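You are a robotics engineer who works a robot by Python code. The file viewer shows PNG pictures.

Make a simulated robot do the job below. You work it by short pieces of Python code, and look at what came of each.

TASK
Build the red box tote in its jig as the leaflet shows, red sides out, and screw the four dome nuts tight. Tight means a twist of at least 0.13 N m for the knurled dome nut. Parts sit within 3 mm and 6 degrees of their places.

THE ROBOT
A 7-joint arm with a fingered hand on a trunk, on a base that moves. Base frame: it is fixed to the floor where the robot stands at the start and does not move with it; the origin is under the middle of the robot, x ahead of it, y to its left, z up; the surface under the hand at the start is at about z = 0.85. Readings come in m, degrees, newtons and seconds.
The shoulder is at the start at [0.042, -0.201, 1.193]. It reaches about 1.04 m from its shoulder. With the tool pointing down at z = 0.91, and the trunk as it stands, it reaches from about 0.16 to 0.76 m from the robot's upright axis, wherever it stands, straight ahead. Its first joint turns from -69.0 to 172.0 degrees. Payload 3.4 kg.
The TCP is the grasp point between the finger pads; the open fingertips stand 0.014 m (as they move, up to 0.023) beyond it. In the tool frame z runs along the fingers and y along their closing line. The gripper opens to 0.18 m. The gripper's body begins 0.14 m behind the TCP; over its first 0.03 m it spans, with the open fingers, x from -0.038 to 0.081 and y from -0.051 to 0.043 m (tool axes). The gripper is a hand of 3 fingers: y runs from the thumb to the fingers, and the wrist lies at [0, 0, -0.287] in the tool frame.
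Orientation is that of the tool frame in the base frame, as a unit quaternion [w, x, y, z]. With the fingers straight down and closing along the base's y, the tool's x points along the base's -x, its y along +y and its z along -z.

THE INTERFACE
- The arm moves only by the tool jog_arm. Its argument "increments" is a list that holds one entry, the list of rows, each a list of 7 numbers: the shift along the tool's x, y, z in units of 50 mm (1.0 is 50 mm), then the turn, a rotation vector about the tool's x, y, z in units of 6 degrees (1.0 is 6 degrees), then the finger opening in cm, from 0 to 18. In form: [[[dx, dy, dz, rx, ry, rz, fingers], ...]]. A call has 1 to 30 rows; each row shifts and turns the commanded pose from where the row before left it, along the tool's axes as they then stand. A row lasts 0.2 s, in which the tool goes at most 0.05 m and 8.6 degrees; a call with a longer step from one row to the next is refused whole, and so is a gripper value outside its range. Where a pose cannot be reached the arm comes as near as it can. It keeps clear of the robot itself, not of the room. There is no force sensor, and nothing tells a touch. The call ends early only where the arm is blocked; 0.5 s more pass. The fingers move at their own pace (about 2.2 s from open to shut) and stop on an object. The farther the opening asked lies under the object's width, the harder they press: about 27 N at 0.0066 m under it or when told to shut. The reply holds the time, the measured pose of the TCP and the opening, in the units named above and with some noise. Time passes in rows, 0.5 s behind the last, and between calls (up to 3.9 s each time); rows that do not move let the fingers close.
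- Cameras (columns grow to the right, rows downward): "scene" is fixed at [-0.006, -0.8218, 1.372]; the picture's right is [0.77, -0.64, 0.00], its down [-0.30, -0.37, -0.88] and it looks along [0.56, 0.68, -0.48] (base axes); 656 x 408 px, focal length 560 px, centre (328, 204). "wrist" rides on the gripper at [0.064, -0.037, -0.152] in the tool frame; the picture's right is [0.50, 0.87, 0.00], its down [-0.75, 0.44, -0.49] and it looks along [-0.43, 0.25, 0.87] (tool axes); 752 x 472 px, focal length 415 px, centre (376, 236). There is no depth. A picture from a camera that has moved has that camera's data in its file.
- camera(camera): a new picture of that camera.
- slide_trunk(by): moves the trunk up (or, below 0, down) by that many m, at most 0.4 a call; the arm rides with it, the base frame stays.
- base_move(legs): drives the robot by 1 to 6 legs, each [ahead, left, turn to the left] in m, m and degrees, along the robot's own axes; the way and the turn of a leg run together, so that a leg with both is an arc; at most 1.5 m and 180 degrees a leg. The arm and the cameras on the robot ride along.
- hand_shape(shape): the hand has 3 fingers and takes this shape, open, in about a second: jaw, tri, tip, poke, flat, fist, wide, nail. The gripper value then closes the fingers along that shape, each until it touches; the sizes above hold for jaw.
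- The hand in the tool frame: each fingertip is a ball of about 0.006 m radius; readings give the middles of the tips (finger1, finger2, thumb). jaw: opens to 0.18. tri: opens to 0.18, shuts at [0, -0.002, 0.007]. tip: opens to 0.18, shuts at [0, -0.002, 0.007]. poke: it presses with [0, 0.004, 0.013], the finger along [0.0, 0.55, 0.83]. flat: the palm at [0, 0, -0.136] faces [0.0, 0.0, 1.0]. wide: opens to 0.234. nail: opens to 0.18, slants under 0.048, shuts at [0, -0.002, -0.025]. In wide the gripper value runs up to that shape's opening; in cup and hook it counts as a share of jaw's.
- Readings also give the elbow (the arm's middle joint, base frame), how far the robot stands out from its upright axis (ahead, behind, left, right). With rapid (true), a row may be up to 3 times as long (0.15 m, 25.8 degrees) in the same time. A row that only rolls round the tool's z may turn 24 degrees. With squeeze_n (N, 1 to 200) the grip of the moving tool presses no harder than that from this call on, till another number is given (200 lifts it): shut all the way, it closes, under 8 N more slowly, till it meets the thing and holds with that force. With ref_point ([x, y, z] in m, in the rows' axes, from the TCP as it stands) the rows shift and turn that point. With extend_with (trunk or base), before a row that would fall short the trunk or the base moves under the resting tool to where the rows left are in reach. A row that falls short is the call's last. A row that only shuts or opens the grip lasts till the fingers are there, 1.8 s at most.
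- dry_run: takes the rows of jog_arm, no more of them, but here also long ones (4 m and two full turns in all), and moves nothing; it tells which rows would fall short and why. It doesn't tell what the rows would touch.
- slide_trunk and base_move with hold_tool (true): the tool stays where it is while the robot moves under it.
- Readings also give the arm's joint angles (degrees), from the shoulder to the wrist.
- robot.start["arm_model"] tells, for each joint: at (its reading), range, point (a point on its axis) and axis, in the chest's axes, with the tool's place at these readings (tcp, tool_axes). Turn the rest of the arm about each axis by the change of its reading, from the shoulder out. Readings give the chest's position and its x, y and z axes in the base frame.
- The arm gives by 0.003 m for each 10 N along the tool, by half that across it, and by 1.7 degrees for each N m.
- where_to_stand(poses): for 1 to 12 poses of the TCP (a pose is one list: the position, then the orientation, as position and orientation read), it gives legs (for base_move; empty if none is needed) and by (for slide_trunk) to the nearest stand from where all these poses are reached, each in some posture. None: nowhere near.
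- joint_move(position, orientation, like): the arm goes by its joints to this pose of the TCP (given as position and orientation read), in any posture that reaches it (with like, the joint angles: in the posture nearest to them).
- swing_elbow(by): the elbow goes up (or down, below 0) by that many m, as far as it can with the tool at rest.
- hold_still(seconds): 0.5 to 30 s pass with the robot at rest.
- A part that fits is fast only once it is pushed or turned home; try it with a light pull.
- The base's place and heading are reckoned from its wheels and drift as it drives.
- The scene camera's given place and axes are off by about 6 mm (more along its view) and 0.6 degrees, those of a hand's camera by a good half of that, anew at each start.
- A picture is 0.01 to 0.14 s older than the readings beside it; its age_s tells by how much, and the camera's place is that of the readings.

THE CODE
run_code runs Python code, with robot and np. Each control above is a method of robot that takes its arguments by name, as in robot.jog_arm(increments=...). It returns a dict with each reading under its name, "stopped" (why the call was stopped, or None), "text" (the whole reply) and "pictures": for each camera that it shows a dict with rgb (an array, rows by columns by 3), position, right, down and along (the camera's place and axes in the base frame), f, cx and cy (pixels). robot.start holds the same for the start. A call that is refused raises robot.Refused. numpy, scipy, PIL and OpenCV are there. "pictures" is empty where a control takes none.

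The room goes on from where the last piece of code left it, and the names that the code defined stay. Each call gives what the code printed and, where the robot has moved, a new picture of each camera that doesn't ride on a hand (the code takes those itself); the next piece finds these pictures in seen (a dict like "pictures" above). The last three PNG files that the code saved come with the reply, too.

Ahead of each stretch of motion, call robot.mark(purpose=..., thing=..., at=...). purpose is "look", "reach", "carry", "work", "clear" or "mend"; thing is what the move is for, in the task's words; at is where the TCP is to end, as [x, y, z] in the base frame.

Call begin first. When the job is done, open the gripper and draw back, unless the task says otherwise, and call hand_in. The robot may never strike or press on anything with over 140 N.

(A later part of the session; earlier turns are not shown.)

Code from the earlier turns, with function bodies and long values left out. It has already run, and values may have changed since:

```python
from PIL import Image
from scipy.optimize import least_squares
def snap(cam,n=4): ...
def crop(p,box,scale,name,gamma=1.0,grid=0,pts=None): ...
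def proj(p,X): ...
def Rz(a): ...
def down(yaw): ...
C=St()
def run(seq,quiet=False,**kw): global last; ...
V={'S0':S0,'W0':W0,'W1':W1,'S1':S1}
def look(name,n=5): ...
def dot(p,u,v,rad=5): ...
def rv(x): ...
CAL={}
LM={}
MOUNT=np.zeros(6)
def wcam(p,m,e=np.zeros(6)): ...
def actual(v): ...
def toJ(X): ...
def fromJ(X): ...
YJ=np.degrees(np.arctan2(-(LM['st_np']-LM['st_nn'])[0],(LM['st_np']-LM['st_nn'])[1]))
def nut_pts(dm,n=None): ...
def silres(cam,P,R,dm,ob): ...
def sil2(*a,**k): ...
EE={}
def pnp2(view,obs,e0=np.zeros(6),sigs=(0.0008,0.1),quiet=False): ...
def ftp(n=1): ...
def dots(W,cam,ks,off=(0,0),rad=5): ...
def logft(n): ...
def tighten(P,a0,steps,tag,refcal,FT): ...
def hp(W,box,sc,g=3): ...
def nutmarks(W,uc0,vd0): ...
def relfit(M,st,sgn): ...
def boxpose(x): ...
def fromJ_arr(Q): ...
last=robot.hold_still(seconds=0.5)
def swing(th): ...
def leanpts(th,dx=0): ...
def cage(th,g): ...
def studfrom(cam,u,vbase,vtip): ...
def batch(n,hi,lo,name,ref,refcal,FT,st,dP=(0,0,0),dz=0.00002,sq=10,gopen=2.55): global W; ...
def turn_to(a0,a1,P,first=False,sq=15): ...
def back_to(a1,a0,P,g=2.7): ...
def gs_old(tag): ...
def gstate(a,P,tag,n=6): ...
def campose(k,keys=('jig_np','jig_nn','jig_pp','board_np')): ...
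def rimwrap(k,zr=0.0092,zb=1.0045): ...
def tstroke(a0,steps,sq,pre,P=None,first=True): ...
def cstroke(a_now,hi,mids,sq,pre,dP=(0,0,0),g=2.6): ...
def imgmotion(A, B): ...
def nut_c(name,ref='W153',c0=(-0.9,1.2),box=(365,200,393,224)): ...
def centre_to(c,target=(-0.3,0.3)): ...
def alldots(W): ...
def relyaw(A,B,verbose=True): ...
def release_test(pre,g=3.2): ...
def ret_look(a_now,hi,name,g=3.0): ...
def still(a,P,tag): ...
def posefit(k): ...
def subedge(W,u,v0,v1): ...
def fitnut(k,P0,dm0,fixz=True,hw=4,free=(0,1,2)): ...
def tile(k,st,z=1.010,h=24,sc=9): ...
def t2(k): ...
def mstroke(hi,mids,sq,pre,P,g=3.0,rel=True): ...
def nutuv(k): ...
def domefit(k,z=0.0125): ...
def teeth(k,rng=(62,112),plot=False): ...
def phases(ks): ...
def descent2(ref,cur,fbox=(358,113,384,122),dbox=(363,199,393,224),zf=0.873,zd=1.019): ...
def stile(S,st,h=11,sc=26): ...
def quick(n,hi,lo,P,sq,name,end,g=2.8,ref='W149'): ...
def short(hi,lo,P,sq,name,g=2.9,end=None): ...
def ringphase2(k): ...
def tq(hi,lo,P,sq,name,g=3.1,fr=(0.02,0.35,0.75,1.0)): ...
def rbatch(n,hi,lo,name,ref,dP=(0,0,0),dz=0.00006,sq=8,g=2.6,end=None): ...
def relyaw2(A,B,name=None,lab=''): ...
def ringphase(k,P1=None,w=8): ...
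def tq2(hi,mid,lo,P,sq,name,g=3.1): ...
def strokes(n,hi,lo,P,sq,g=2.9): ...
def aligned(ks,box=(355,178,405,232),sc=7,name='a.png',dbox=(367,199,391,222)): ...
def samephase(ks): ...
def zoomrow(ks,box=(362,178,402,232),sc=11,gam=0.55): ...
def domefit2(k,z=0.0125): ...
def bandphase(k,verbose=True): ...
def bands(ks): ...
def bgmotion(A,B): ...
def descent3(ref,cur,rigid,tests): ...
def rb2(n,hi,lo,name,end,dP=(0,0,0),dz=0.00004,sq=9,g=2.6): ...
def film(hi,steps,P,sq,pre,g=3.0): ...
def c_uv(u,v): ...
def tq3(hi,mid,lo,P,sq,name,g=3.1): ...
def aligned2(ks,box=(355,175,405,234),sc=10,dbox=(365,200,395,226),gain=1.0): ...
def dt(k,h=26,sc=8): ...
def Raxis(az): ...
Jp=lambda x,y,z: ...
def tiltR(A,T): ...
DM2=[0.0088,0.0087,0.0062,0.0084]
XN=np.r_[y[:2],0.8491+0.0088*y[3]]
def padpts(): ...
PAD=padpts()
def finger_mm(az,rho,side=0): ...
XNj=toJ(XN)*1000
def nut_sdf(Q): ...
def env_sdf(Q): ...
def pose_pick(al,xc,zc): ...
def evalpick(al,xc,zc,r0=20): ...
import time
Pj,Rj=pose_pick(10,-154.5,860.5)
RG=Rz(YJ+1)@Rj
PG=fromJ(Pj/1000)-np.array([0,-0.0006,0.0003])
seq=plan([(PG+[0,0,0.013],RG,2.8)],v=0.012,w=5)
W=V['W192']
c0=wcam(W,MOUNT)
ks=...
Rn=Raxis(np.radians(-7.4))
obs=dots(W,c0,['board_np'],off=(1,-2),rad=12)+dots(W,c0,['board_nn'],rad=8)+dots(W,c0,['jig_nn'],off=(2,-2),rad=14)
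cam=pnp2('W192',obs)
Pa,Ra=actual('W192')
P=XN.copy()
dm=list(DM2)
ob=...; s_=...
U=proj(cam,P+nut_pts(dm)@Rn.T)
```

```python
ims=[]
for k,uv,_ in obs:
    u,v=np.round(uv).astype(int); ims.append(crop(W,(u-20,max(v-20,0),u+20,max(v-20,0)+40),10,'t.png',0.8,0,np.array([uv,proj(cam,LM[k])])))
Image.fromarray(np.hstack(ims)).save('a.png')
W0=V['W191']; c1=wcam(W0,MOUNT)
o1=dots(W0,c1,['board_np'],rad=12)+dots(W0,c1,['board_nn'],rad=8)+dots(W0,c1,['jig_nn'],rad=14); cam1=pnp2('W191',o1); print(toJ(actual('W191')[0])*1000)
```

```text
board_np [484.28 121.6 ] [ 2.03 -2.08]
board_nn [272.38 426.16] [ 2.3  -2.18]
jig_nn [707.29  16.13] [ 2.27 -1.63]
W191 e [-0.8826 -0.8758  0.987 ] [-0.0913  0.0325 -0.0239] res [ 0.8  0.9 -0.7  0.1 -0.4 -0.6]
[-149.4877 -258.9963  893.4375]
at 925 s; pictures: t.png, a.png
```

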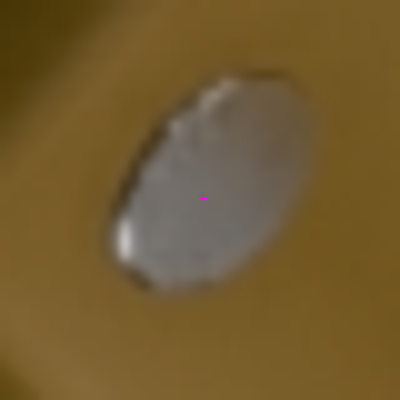

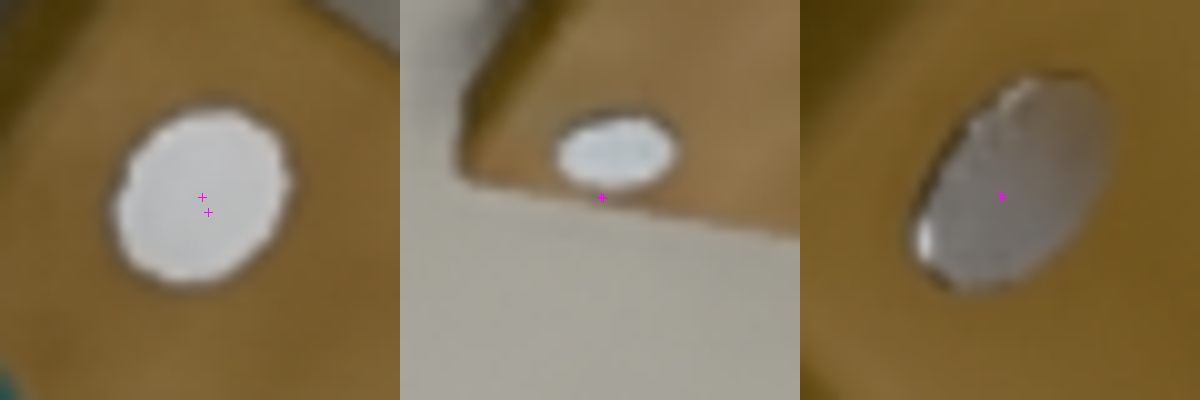

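```python
obs=[('board_np',np.array([492.17,131.7]),0.3),('board_nn',np.array([267.8,434.4]),0.3),('jig_nn',np.array([711.5,25.3]),0.4)]; cam=pnp2('W192',obs)
Pa,Ra=actual('W192'); print('actual J',toJ(Pa)*1000,'cmd J',toJ(C.P)*1000,'diff',(Pa-C.P)*1000)
P=XN.copy(); dm=list(DM2)
for it in range(3):
    ob=sil2(W,cam,P,Rn,dm,hw=4 if it==0 else 2,n=36)
    s_=least_squares(lambda y: silres(cam,np.r_[y,P[2]],Rn,DM2,ob)/0.5,P[:2],x_scale=0.001,loss='soft_l1',max_nfev=10); P[:2]=s_.x[:2]
print('nut J',toJ(P)*1000,np.median(np.abs(s_.fun))*0.5,len(ob[0]))
print('nut rel TCP in J',(toJ(P)-toJ(Pa))*1000,' wanted at grip',XNj-Pj)
U=proj(cam,P+nut_pts(dm)@Rn.T)
crop(W,(340,160,430,240),10,'a.png',0.7,0,U[::3])
```

```text
W192 e [-0.5435 -0.7505  1.0472] [-0.5428  0.0569 -0.1633] res [ 2.8  0.5 -1.   0.2 -1.1 -0.6]
actual J [-155.448  -258.4124  879.2353] cmd J [-155.8206 -257.4852  880.0937] diff [ 0.2045 -0.9781 -0.8584]
nut J [-140.1956 -258.2391  857.6063] 0.3903286260895982 27
nut rel TCP in J [ 15.2524   0.1733 -21.629 ]  wanted at grip [14.6339  0.     -9.7874]
at 925 s; pictures: a.png
```

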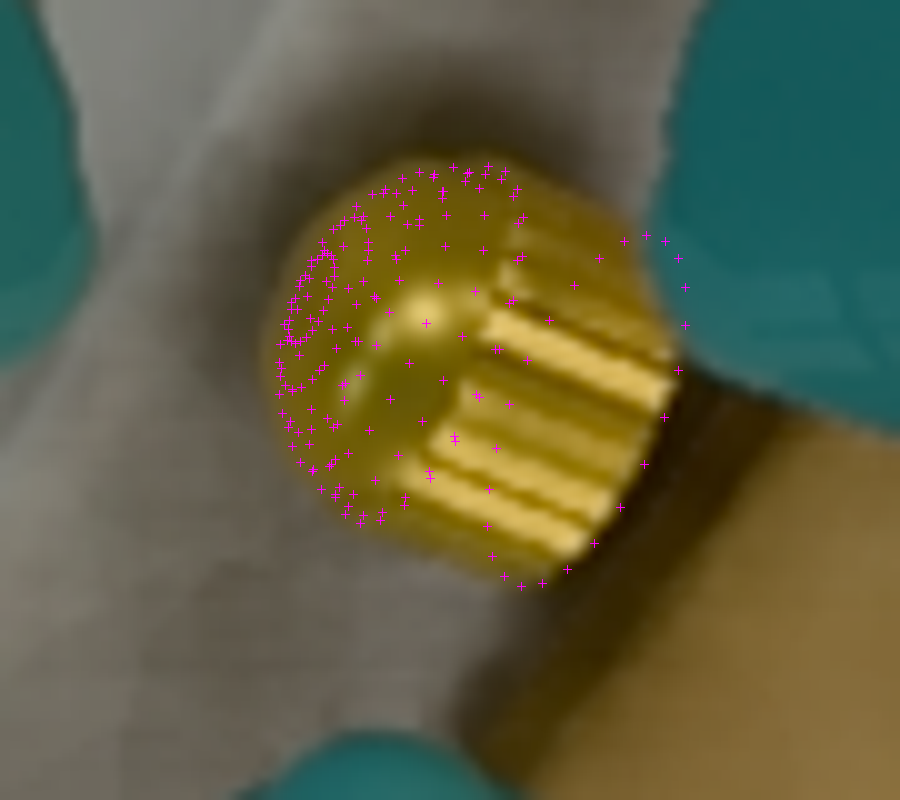

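```python
PG=C.P+Rz(YJ)@np.array([0.0003,0.0002,-0.012])
robot.mark(purpose='reach',thing='fourth dome nut (lying on its side)',at=[float(x) for x in PG])
P0=C.P.copy()
run([(P0+(PG-P0)*f,RG,2.8) for f in (0.35,0.7,0.92,1.0)]+[(PG,RG,0)],squeeze_n=6)
look('W193',1); look('W193',4); print(ftp(),last['finger_gap'])
crop(V['W193'],(320,150,440,260),8,'a.png',0.7)
```

```text
t 927.4 P [ 0.2766 -0.2604  0.8669] err mm [ 2.2  0.9 -1.2] rot err [-0.12 -0.17  0.12] yaw -99.0 gap 0.0071 q [72.2, 107.4, -103.0, 127.9, -112.5, 54.6, -144.0] stopped None
('rad', array([8.8, 8.2, 1.2]), 'az', array([  25.,  149., -110.]), 'z', array([4.7, 4.6, 5.1])) 0.0071
at 928 s; pictures: scene, a.png
```

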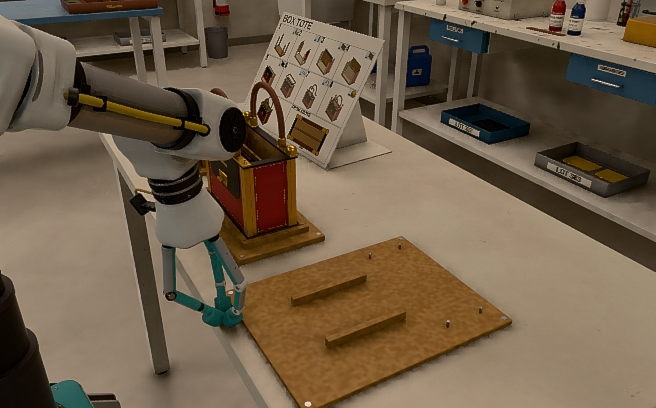

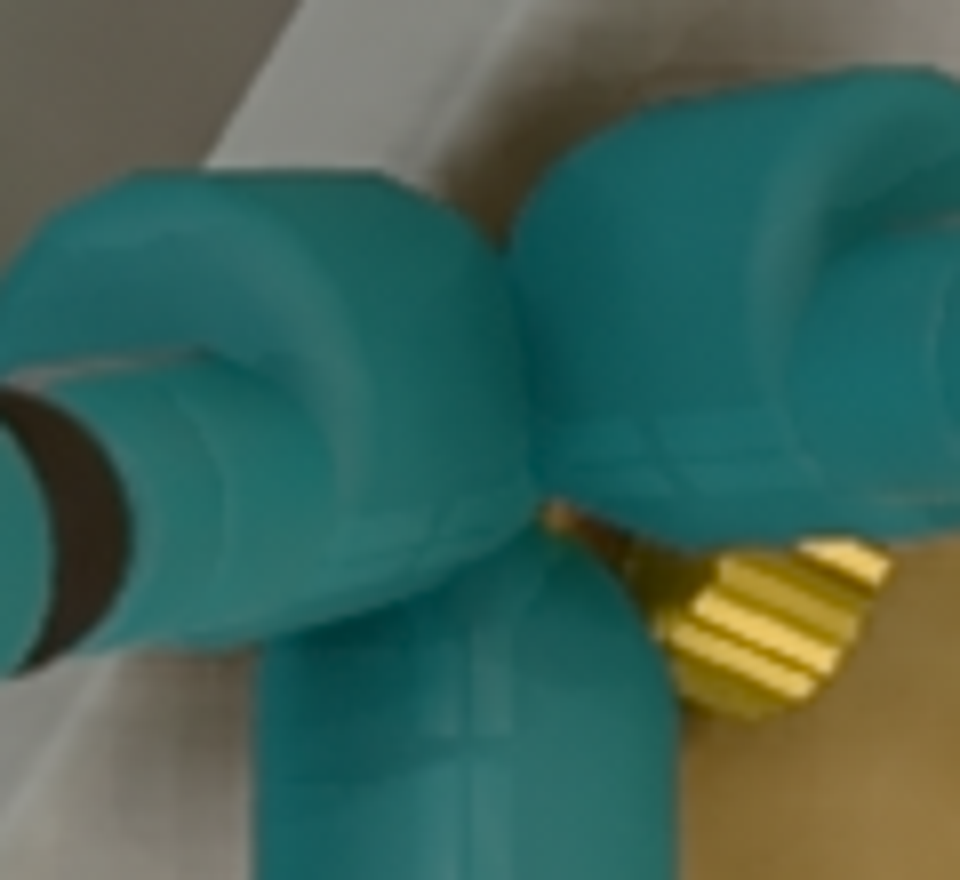

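```python
W=V['W193']; c0=wcam(W,MOUNT)
print([proj(c0,LM[k]).round(0) for k in ('board_np','board_nn','jig_nn')])
crop(W,(0,0,752,472),1.5,'b.png',0.7)
cam=wcam(W,MOUNT,EE['W192'])
P1=Jp(-131.7,-258.2,0.8576)
U=proj(cam,P1+nut_pts(DM2)@Rn.T)
crop(W,(370,180,450,260),11,'a.png',0.7,0,U[::3])
S=snap('scene',5); crop(S,(195,295,265,345),14,'c.png',0.7)
```

```text
[array([495., 143.]), array([261., 455.]), array([723.,  32.])]
at 928 s; pictures: b.png, a.png, c.png
```

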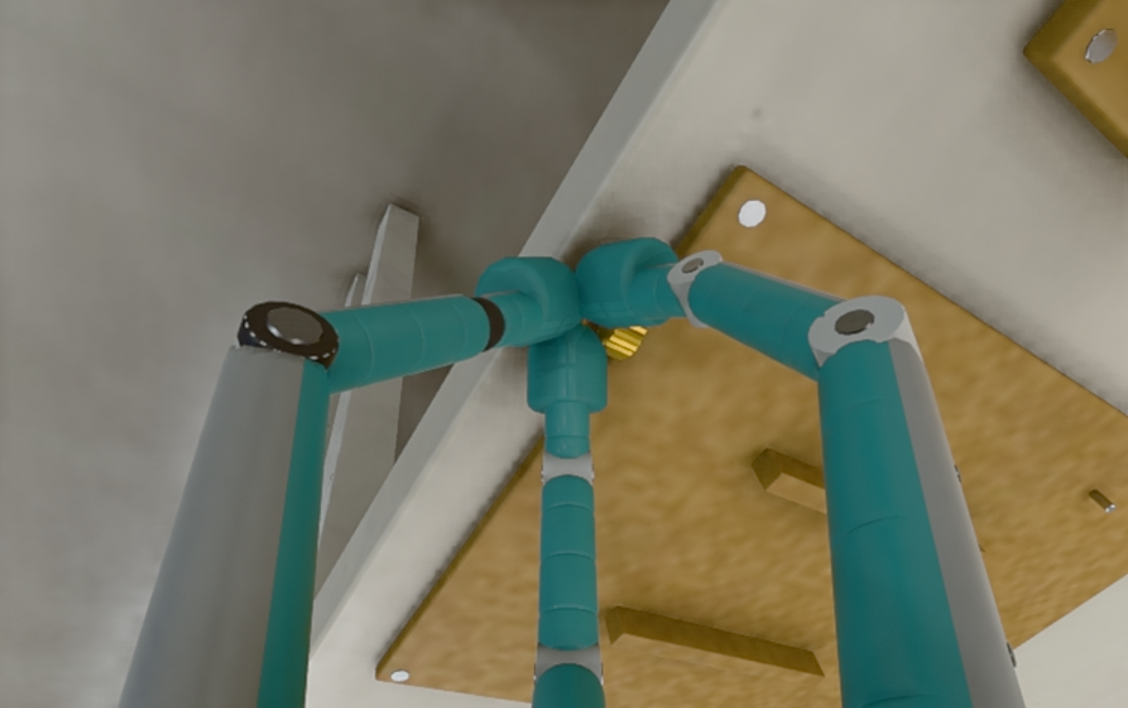

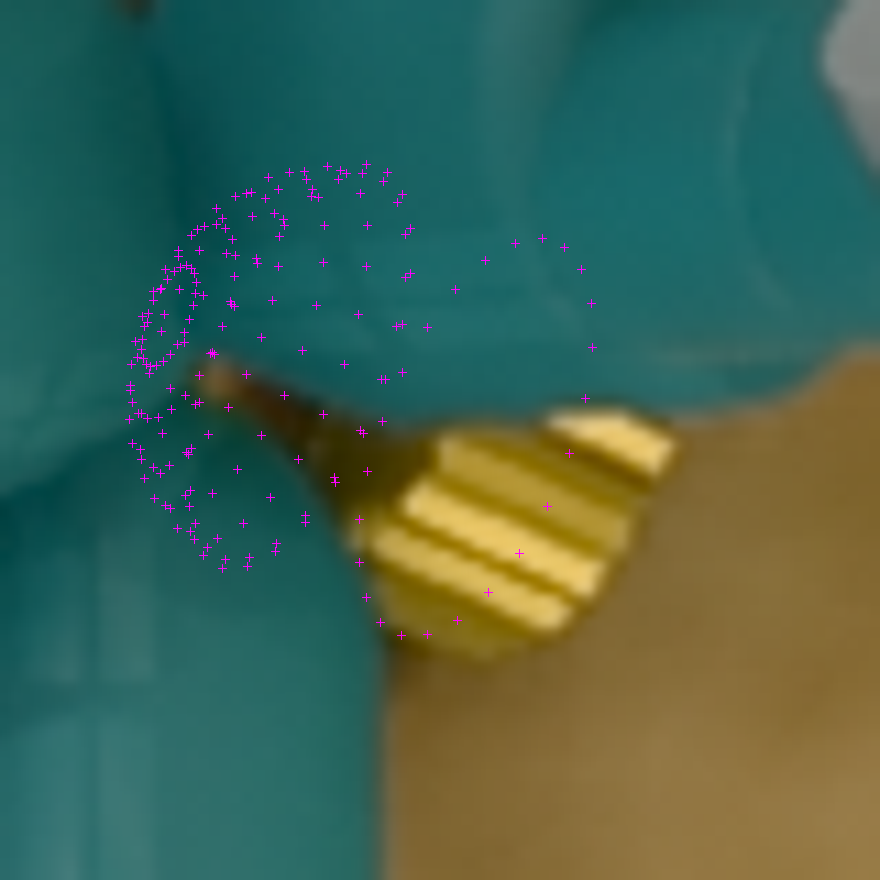

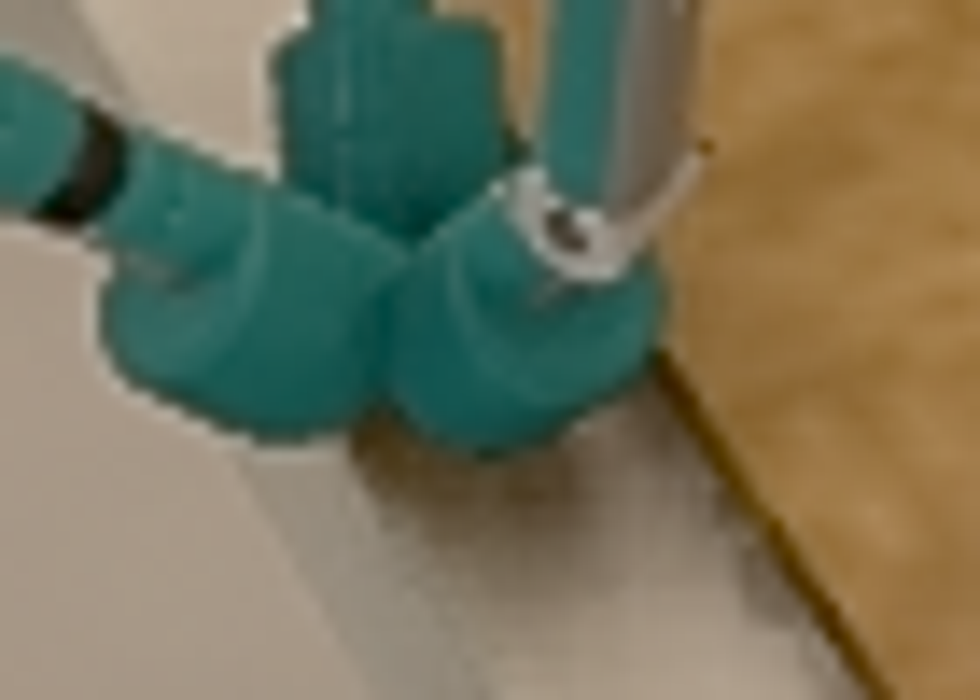

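```python
XNj=np.array([-131.7,-258.2,857.7])
def nut_sdf(Q):
    s=XNj[0]-Q[:,0]; r=np.hypot(Q[:,1]-XNj[1],Q[:,2]-XNj[2])
    d1=np.c_[r-8.65,np.abs(s-4.3)-4.3]; cyl=np.linalg.norm(np.maximum(d1,0),axis=1)+np.minimum(d1.max(1),0)
    k0=np.hypot(r/8.3,np.maximum(s-8.6,0)/6.2); k1=np.hypot(r/8.3**2,np.maximum(s-8.6,0)/6.2**2)+1e-9; dome=np.where(s>8.6,k0*(k0-1)/k1,99)
    return np.minimum(cyl,dome)
def env_sdf(Q):
    d=np.c_[-131.7-Q[:,0],Q[:,2]-859]; b=np.linalg.norm(np.maximum(d,0),axis=1)+np.minimum(d.max(1),0)
    d=np.c_[-163.5-Q[:,0],Q[:,2]-849.1]; t=np.linalg.norm(np.maximum(d,0),axis=1)+np.minimum(d.max(1),0)
    return b.min(),t.min()
PAD0=PAD.copy(); NP=len(PAD0)-13*18
def pinchpose(al,xb,zb,rho,flip=False):
    R=rv(np.radians([0,-al,0]))@down(90 if flip else 270); return np.array([xb,XNj[1],zb])-R@np.array([0,rho/2,7]),R
def evalpinch(al,xb,zb,flip=False,r0=18):
    eb=et=99; hit=None
    for rho in np.arange(r0,10,-0.25):
        P,R=pinchpose(al,xb,zb,rho,flip); Q=P+finger_mm(30,rho)@R.T; d=nut_sdf(Q)
        if rho==r0 or d.min()<-0.2:
            for QQ in (Q,P+finger_mm(-90,rho-(0 if rho==r0 else 1.5))@R.T):
                b,t=env_sdf(QQ); eb=min(eb,b); et=min(et,t)
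        if d.min()<-0.2:
            i=d.argmin(); q=Q[i]
            if i>=NP:
                c=P+R@np.array([rho*0.866,rho/2,7]); g=np.array([nut_sdf(c[None]+e*0.3)[0]-nut_sdf(c[None]-e*0.3)[0] for e in np.eye(3)])
            else: g=np.array([nut_sdf(q[None]+e*0.3)[0]-nut_sdf(q[None]-e*0.3)[0] for e in np.eye(3)])
            g/=np.linalg.norm(g); hit=(rho,'ball' if i>=NP else 'pad',(q-XNj).round(1),g.round(2),round(np.degrees(np.arccos(abs(g[1]))))); break
    return eb,et,hit
t0=time.time()
for flip in (False,True):
    out=[]
    for al in (0,5,10,15,20,25):
        for xb in np.arange(-146,-136,1.0):
            for zb in (859,860,861,862,863,864):
                P,R=pinchpose(al,xb,zb,17,flip); e=np.array([env_sdf(P+finger_mm(a,17)@R.T) for a in (30,-90)]).min(0)
                if e.min()<-1.2: continue
                eb,et,h=evalpinch(al,xb,zb,flip)
                if h and min(eb,et)>-1.2: out.append((h[4],al,xb,zb,round(eb,1),round(et,1),h))
    out.sort(key=lambda x:x[0]); print('flip',flip)
    for o in out[:14]: print(o)
print(time.time()-t0)
```

```text
flip False
(7, 0, np.float64(-146.0), 860, np.float64(-0.4), np.float64(0.4), (np.float64(14.5), 'pad', array([-7.2,  8.3,  1. ]), array([0.  , 0.99, 0.12]), 7))
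(9, 10, np.float64(-146.0), 859, np.float64(-0.4), np.float64(0.4), (np.float64(14.5), 'pad', array([-7.1,  8.3,  1.3]), array([0.  , 0.99, 0.15]), 9))
(10, 0, np.float64(-146.0), 859, np.float64(-0.8), np.float64(-0.6), (np.float64(14.75), 'pad', array([-6.1,  8.3,  1.4]), array([0.  , 0.99, 0.17]), 10))
(12, 5, np.float64(-146.0), 860, np.float64(-0.4), np.float64(0.9), (np.float64(14.25), 'pad', array([-7.1,  8.1,  1.7]), array([0.  , 0.98, 0.2 ]), 12))
(13, 15, np.float64(-146.0), 859, np.float64(-0.2), np.float64(-0.6), (np.float64(14.25), 'pad', array([-7.1,  8.1,  1.9]), array([0.  , 0.97, 0.23]), 13))
(14, 0, np.float64(-146.0), 861, np.float64(-0.2), np.float64(1.4), (np.float64(14.25), 'pad', array([-7.2,  8.1,  2. ]), array([0.  , 0.97, 0.24]), 14))
(15, 5, np.float64(-146.0), 859, np.float64(-0.4), np.float64(-0.1), (np.float64(14.5), 'pad', array([-6.1,  8.1,  2.2]), array([0.  , 0.97, 0.26]), 15))
(16, 10, np.float64(-146.0), 860, np.float64(-0.1), np.float64(1.4), (np.float64(14.25), 'pad', array([-7.1,  8.1,  2.3]), array([0.  , 0.96, 0.27]), 16))
(19, 5, np.float64(-146.0), 861, np.float64(0.1), np.float64(1.9), (np.float64(14.0), 'pad', array([-7.1,  7.9,  2.7]), array([0.  , 0.95, 0.32]), 19))
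(22, 0, np.float64(-146.0), 862, np.float64(0.0), np.float64(2.4), (np.float64(13.75), 'pad', array([-7.2,  7.7,  3. ]), array([0.  , 0.93, 0.37]), 22))
(23, 10, np.float64(-146.0), 861, np.float64(0.0), np.float64(2.4), (np.float64(13.75), 'pad', array([-7.1,  7.7,  3.3]), array([0.  , 0.92, 0.39]), 23))
(26, 5, np.float64(-146.0), 862, np.float64(0.1), np.float64(2.9), (np.float64(13.5), 'pad', array([-7.1,  7.5,  3.7]), array([0.  , 0.9 , 0.44]), 26))
(26, 15, np.float64(-145.0), 859, np.float64(-1.1), np.float64(-0.8), (np.float64(14.75), 'ball', array([-10.1,   7.8,   0.5]), array([-0.43,  0.9 ,  0.09]), 26))
(27, 15, np.float64(-144.0), 862, np.float64(-1.2), np.float64(1.8), (np.float64(14.25), 'ball', array([-10.7,   7.2,   1.6]), array([-0.34,  0.89,  0.31]), 27))
flip True
(9, 15, np.float64(-140.0), 860, np.float64(-0.4), np.float64(-1.1), (np.float64(16.25), 'ball', array([-6.9, -8.4,  1.1]), array([ 0.  , -0.99,  0.16]), 9))
(9, 15, np.float64(-139.0), 860, np.float64(-0.4), np.float64(-1.1), (np.float64(16.25), 'ball', array([-7.9, -8.4,  0.5]), array([ 0.  , -0.99,  0.16]), 9))
(9, 15, np.float64(-138.0), 860, np.float64(-1.1), np.float64(-1.1), (np.float64(16.25), 'ball', array([-6.9, -8.4,  0.5]), array([ 0.  , -0.99,  0.16]), 9))
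(12, 15, np.float64(-141.0), 860, np.float64(-0.4), np.float64(-1.1), (np.float64(16.25), 'ball', array([-7.9, -8.4,  1.1]), array([-0.12, -0.98,  0.16]), 12))
(13, 15, np.float64(-140.0), 861, np.float64(0.5), np.float64(-0.1), (np.float64(16.0), 'ball', array([-6.9, -8.1,  2.1]), array([ 0.  , -0.97,  0.23]), 13))
(13, 15, np.float64(-139.0), 861, np.float64(-0.1), np.float64(-0.1), (np.float64(16.0), 'ball', array([-7.9, -8.1,  1.5]), array([ 0.  , -0.97,  0.23]), 13))
(13, 15, np.float64(-138.0), 861, np.float64(-0.6), np.float64(-0.1), (np.float64(16.0), 'ball', array([-6.9, -8.1,  1.5]), array([ 0.  , -0.97,  0.23]), 13))
(13, 20, np.float64(-140.0), 861, np.float64(0.7), np.float64(-0.5), (np.float64(16.0), 'ball', array([-6.8, -8.1,  2.2]), array([ 0.  , -0.97,  0.23]), 13))
(13, 20, np.float64(-139.0), 861, np.float64(0.1), np.float64(-0.5), (np.float64(16.0), 'ball', array([-7.7, -8.1,  1.5]), array([ 0.  , -0.97,  0.23]), 13))
(13, 20, np.float64(-138.0), 861, np.float64(-0.9), np.float64(-0.5), (np.float64(16.0), 'ball', array([-6.7, -8.1,  1.5]), array([ 0.  , -0.97,  0.23]), 13))
(13, 25, np.float64(-139.0), 861, np.float64(-0.1), np.float64(-1.0), (np.float64(16.0), 'ball', array([-7.6, -8.1,  1.5]), array([ 0.  , -0.97,  0.23]), 13))
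(13, 25, np.float64(-138.0), 861, np.float64(-1.0), np.float64(-1.0), (np.float64(16.0), 'ball', array([-6.6, -8.1,  1.5]), array([ 0.  , -0.97,  0.23]), 13))
(13, 25, np.float64(-137.0), 861, np.float64(-1.1), np.float64(-1.0), (np.float64(16.0), 'ball', array([-5.6, -8.1,  1.5]), array([ 0.  , -0.97,  0.23]), 13))
(14, 25, np.float64(-140.0), 861, np.float64(0.9), np.float64(-1.0), (np.float64(15.75), 'ball', array([-6.7, -7.9,  2.3]), array([ 0.  , -0.97,  0.24]), 14))
3.273928165435791
at 928 s; pictures: none, as the robot has not moved
```

```python
W=V['W193']
d1=dot(W,501,142,12); d2=dot(W,267,450.7,5); print(d1,d2)
ims=[crop(W,(u-20,max(v-20,0),u+20,max(v-20,0)+40),10,'t.png',0.8,5) for u,v in ((501,142),(267,450),(734,30))]
Image.fromarray(np.hstack(ims)).save('b.png')
cam=pnp2('W193',[('board_np',np.array(d1),0.3),('board_nn',np.array(d2),0.4),('jig_nn',np.array([733.8,30.3]),0.6)],sigs=(0.002,0.15))
Pa,Ra=actual('W193'); print('actual J',toJ(Pa)*1000,'cmd J',toJ(C.P)*1000)
P1=Jp(-131.7,-258.2,0.8577); Rn=Raxis(np.radians(YJ))
U=proj(cam,P1+nut_pts(DM2)@Rn.T)
ft=np.array(last['fingertips'])*1000
Rj=Rz(-YJ)@Ra; Pj=toJ(Pa)*1000; allp=[]
for f_,az in zip(ft,(30,150,-90)):
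    Q=finger_mm(az,0)-[0,0,7]+f_; Qj=Pj+Q@Rj.T; d=nut_sdf(Qj); print(az,'pad',d[:NP].min().round(1),'ball',d[NP:].min().round(1),'env',np.round(env_sdf(Qj),1)); allp.append(Pa+Q[:NP]@Ra.T/1000)
crop(W,(370,180,450,260),11,'a.png',0.7,0,U[:144:2])
crop(W,(310,140,470,290),6,'c.png',0.7,0,proj(cam,np.vstack(allp)))
```

```text
(np.float64(501.49), np.float64(142.35)) (np.float64(266.88), np.float64(450.85))
W193 e [-2.4296 -1.0984  0.1204] [-0.6584  0.1085 -0.2212] res [ 0.8  0.2 -0.7  0.1 -1.2 -0.4]
actual J [-155.3    -257.811   868.2429] cmd J [-155.5206 -257.2852  868.0937]
30 pad -0.5 ball 1.9 env [5.5 5.4]
150 pad -1.6 ball 0.7 env [4.7 6. ]
-90 pad 7.3 ball 3.7 env [18.2  1.9]
at 928 s; pictures: b.png, a.png, c.png
```

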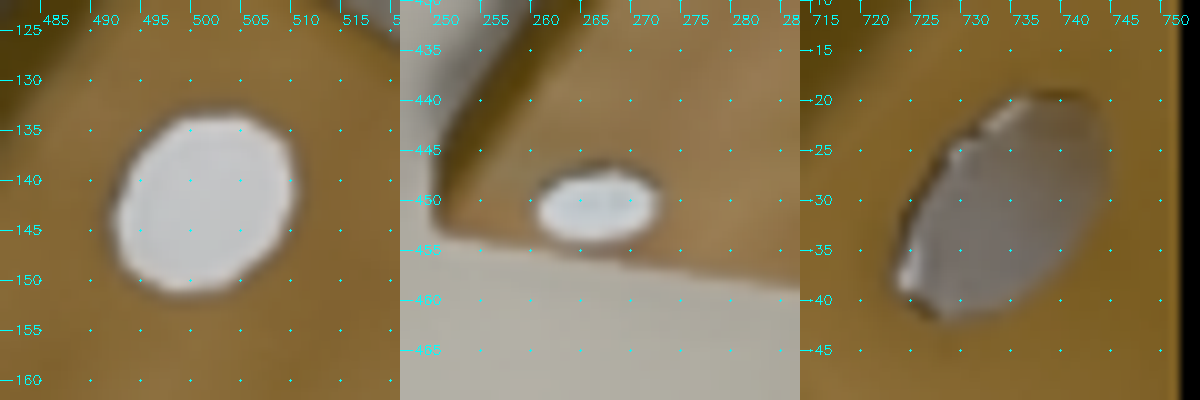

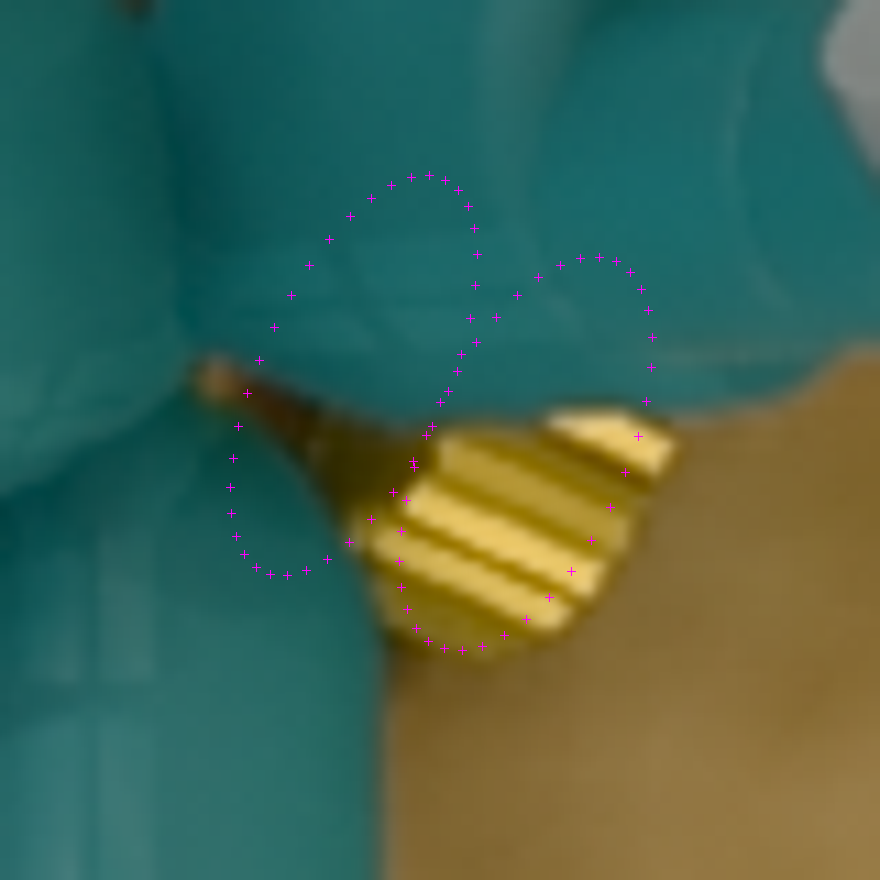

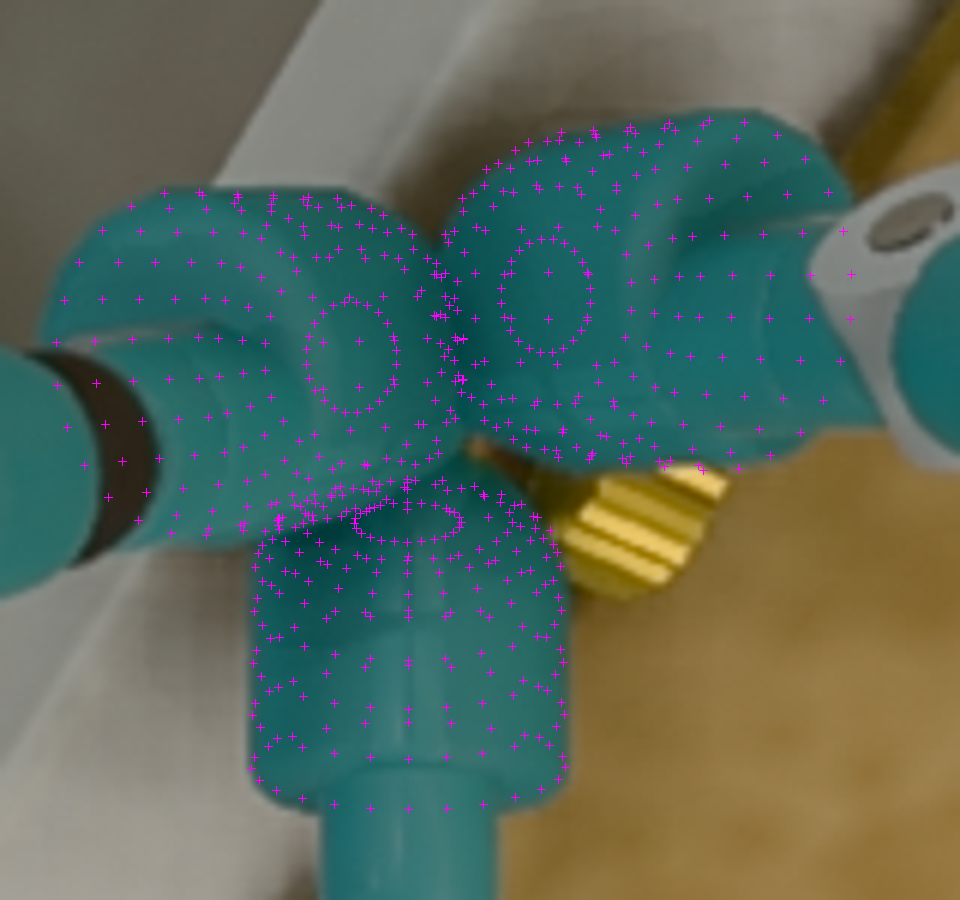

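```python
PG2=C.P+Rz(YJ)@np.array([0.0024,-0.0001,-0.0022])
robot.mark(purpose='mend',thing='fourth dome nut: grip anew with a two-finger pinch',at=[float(x) for x in PG2])
P0=C.P.copy()
run([(P0,RG,2.3),(P0+[0,0,-0.0022],RG,2.3)],squeeze_n=5)
look('W194',1); W=look('W194',5); print(ftp(),last['finger_gap'])
def calD(name,guess=None):
    W=V[name]; c0=wcam(W,MOUNT,EE['W193'] if guess is None else guess); o=[]
    for k,rad in (('board_np',12),('board_nn',5)):
        u,v=proj(c0,LM[k]); uv=np.array(dot(W,u,v,rad)); o.append((k,uv,0.3)); print(k,uv,(uv-[u,v]).round(1))
    cam=pnp2(name,o,e0=EE['W192'],sigs=(0.0012,0.1)); Pa,Ra=actual(name); print('actual J',(toJ(Pa)*1000).round(1),'cmd J',(toJ(C.P)*1000).round(1)); return cam,Pa,Ra
cam,Pa,Ra=calD('W194')
P=Jp(-131.2,-258.2,0.8577)
for it in range(3):
    ob=sil2(W,cam,P,Rn,DM2,hw=4 if it==0 else 2,n=36)
    s_=least_squares(lambda y: silres(cam,np.r_[y,P[2]],Rn,DM2,ob)/0.5,P[:2],x_scale=0.001,loss='soft_l1',max_nfev=10); P[:2]=s_.x[:2]
print('nut J',toJ(P)*1000,np.median(np.abs(s_.fun))*0.5,len(ob[0]))
crop(W,(340,160,450,260),9,'a.png',0.7,0,proj(cam,P+nut_pts(DM2)@Rn.T)[::3])
```

```text
t 929.0 P [ 0.2755 -0.2612  0.8652] err mm [ 1.1  0.1 -0.7] rot err [-0.12 -0.17  0.12] yaw -99.0 gap 0.023 q [71.9, 107.2, -103.3, 127.7, -113.0, 54.2, -143.7] stopped None
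('rad', array([18.4, 17.9, 17. ]), 'az', array([ 29., 150., -90.]), 'z', array([6.6, 8.3, 6.5])) 0.023
board_np [504.47 146.16] [-6.5  0.7]
board_nn [267.   455.78] [-2.4 -0.3]
W194 e [-0.9718  0.389   1.5411] [-0.5215  0.052  -0.2505] res [ 0.2  0.  -0.4 -0.1]
actual J [-155.6 -257.5  865.1] cmd J [-155.5 -257.3  865.9]
nut J [-131.8016 -257.3557  857.7   ] 0.4354240616031575 14
at 929 s; pictures: scene, a.png
```

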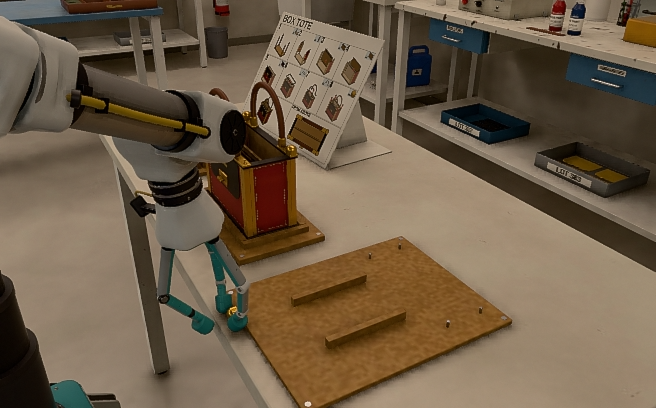

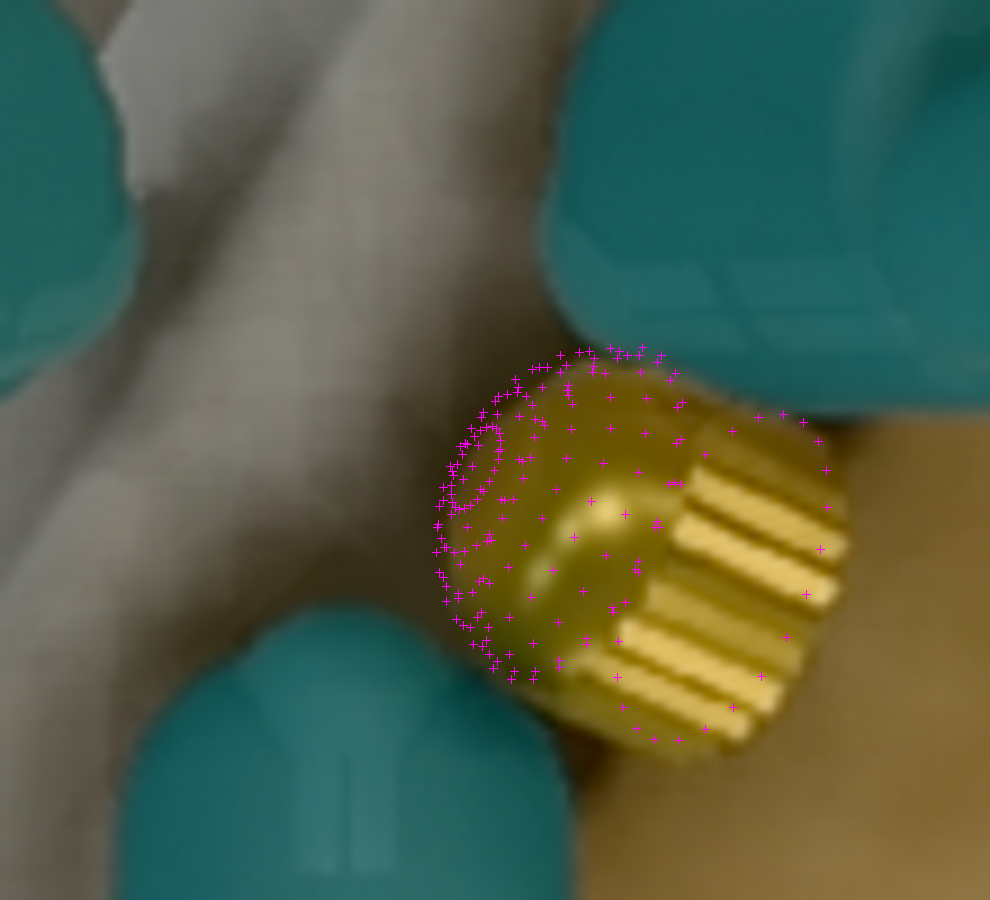

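```python
PG2=C.P+Rz(YJ)@np.array([0.0029,0.0,0.0])
run([(PG2,RG,2.3),(PG2,RG,1.3)],squeeze_n=5)
look('W195',1); W=look('W195',5); print(ftp(),last['finger_gap'])
Image.fromarray(np.hstack([crop(V[k],(340,160,450,260),6,'t.png',0.7,10) for k in ('W194','W195')])).save('a.png')
```

```text
t 930.2 P [ 0.2787 -0.2621  0.8649] err mm [ 1.4 -0.3 -1. ] rot err [-0.11 -0.    0.12] yaw -98.9 gap 0.0131 q [71.9, 106.8, -103.1, 127.3, -112.6, 54.3, -143.9] stopped None
('rad', array([10.8, 11.2, 13.1]), 'az', array([ 26., 162., -90.]), 'z', array([6.1, 7.1, 6.3])) 0.0131
at 930 s; pictures: scene, t.png, a.png
```

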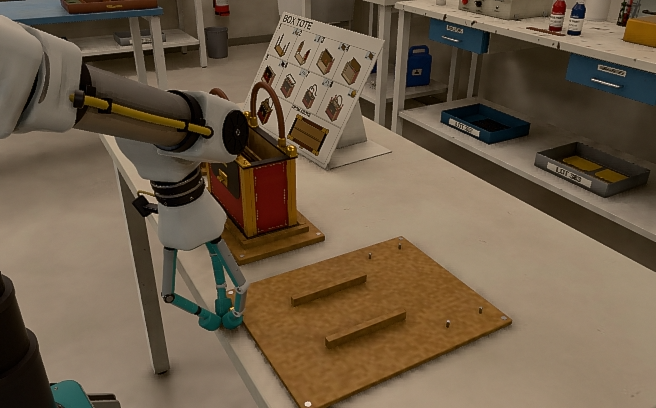

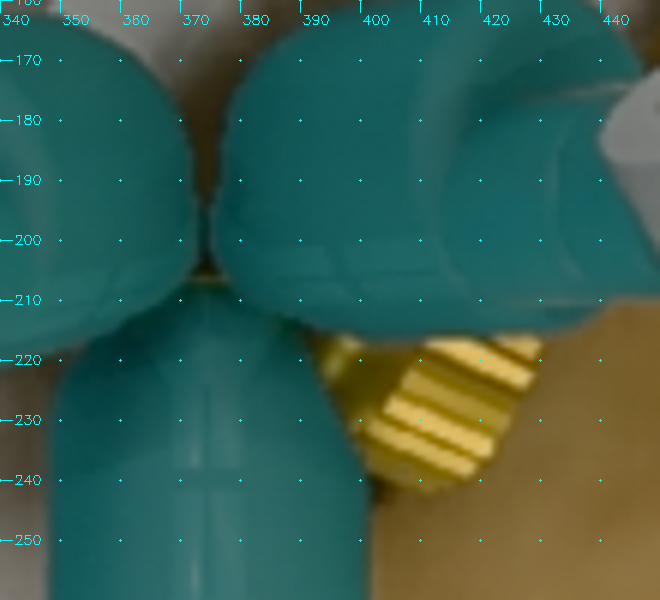

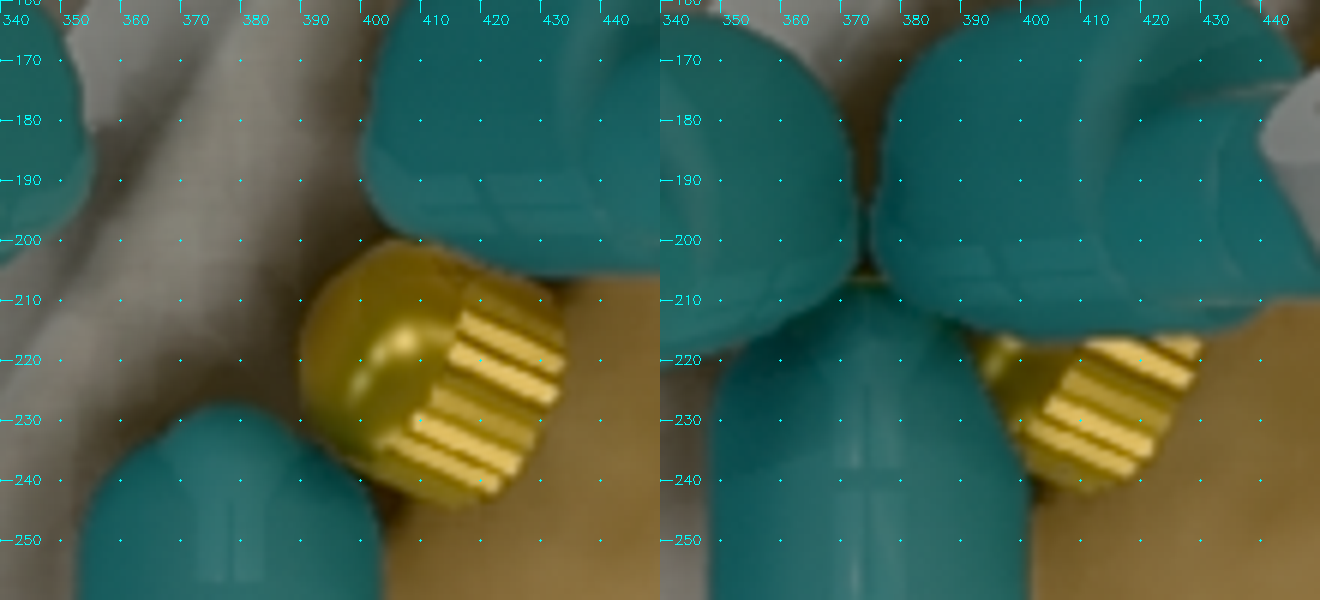

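```python
cam,Pa,Ra=calD('W195',EE['W194'])
XNj=np.array([-130.8,-257.6,857.7])
def padcheck(name,ft=None):
    W=V[name]; cam=CAL[name]; Pa,Ra=actual(name); ft=np.array(W['read']['fingertips'])*1000 if ft is None else ft
    Rj=Rz(-YJ)@Ra; Pj=toJ(Pa)*1000; allp=[]
    for f_,az in zip(ft,(30,150,-90)):
        Q=finger_mm(az,0)-[0,0,7]+f_; Qj=Pj+Q@Rj.T; d=nut_sdf(Qj); print(az,'tip',(Pj+Rj@f_).round(1),'pad',d[:NP].min().round(1),(Qj[d[:NP].argmin()]-XNj).round(1),'ball',d[NP:].min().round(1),'env',np.round(env_sdf(Qj),1)); allp.append(Pa+Q@Ra.T/1000)
    return np.vstack(allp)
padcheck('W194'); A=padcheck('W195')
U=proj(cam,fromJ(XNj/1000)+nut_pts(DM2)@Rn.T)
crop(V['W195'],(340,160,450,260),9,'a.png',0.7,0,U[:144:2])
crop(V['W195'],(310,140,470,290),6,'b.png',0.7,0,proj(cam,A))
S=snap('scene',5); crop(S,(195,295,265,345),14,'c.png',0.7)
```

```text
board_np [501.03 141.84] [ 0.2 -1.5]
board_nn [263.04 454.81] [ 0.4 -1.3]
W195 e [-1.0613 -0.0812  2.1321] [-0.5349  0.0531 -0.2407] res [ 0.2  0.  -0.3 -0. ]
actual J [-153.  -258.3  865.2] cmd J [-152.6 -257.3  865.9]
30 tip [-145.9 -241.3  860. ] pad 3.7 [-10.1  11.6   3.2] ball 3.8 env [-0.1  1.2]
150 tip [-145.  -272.9  858.7] pad 2.0 [ -8.8 -10.    3.5] ball 2.4 env [-1.2  0.2]
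-90 tip [-171.2 -257.7  855.7] pad 22.2 [-37.   -0.    0.5] ball 19.7 env [33.5  4.2]
30 tip [-147.4 -248.5  859.9] pad -2.7 [-9.3  5.   2.3] ball -1.0 env [1.1 1.2]
150 tip [-148.2 -268.9  858.9] pad -1.0 [-9.4 -6.7  2.7] ball 1.0 env [1.6 0.4]
-90 tip [-164.8 -258.6  856.7] pad 15.8 [-30.6  -1.    1.4] ball 13.2 env [27.1  1.7]
at 930 s; pictures: a.png, b.png, c.png
```

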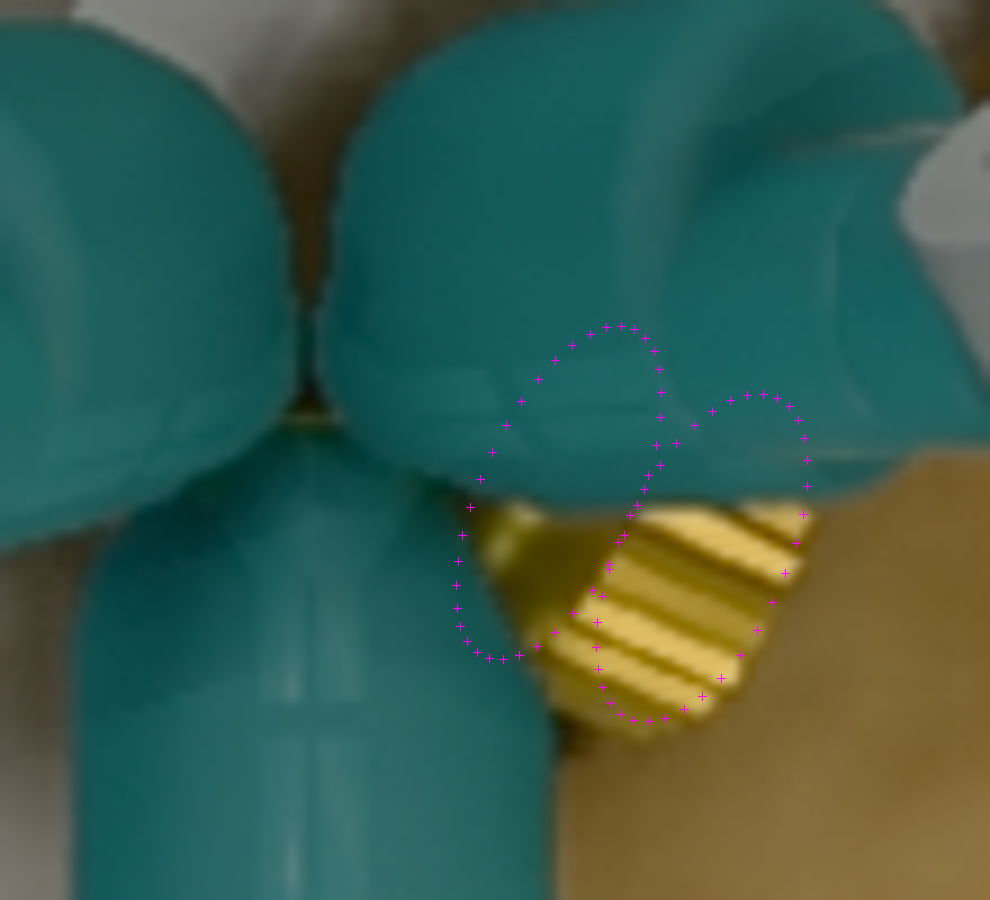

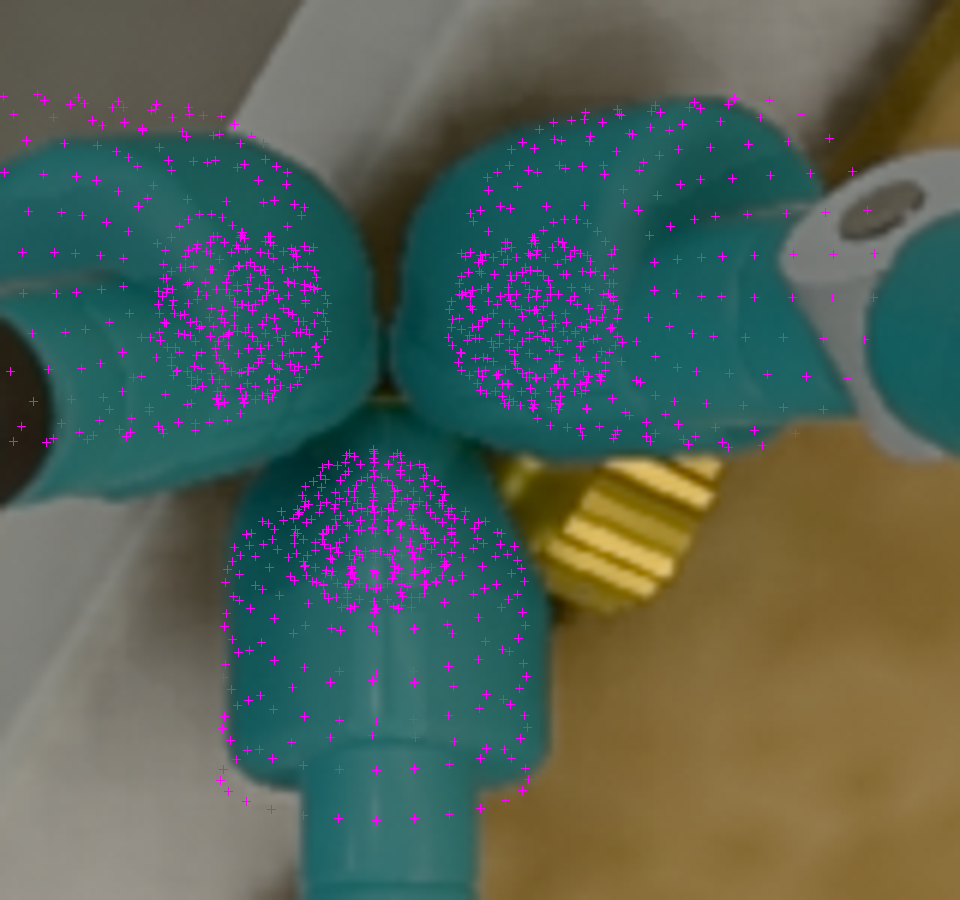

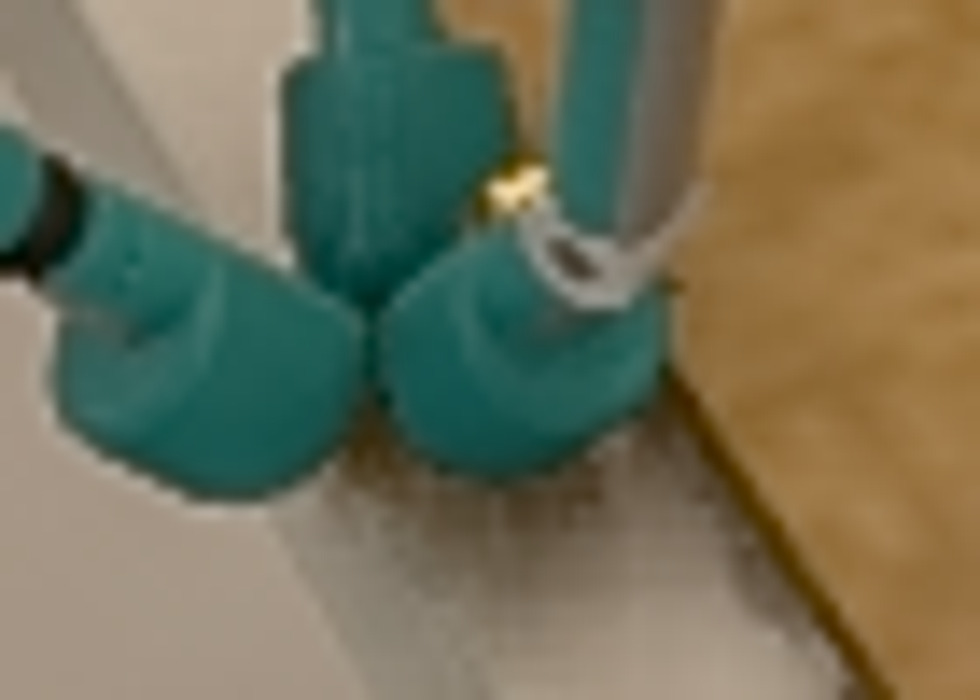

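```python
for i in range(3):
    r=robot.camera(camera='wrist'); print(r.get('clock'),r.get('finger_gap'),r.get('fingertips'))
print(r['text'])
look('W196',3)
Image.fromarray(np.hstack([crop(V[k],(310,140,470,290),4,'t.png',0.7,10) for k in ('W195','W196')])).save('a.png')
```

```text
None None None
None None None
None None None
taken
at 930 s; pictures: t.png, a.png
```

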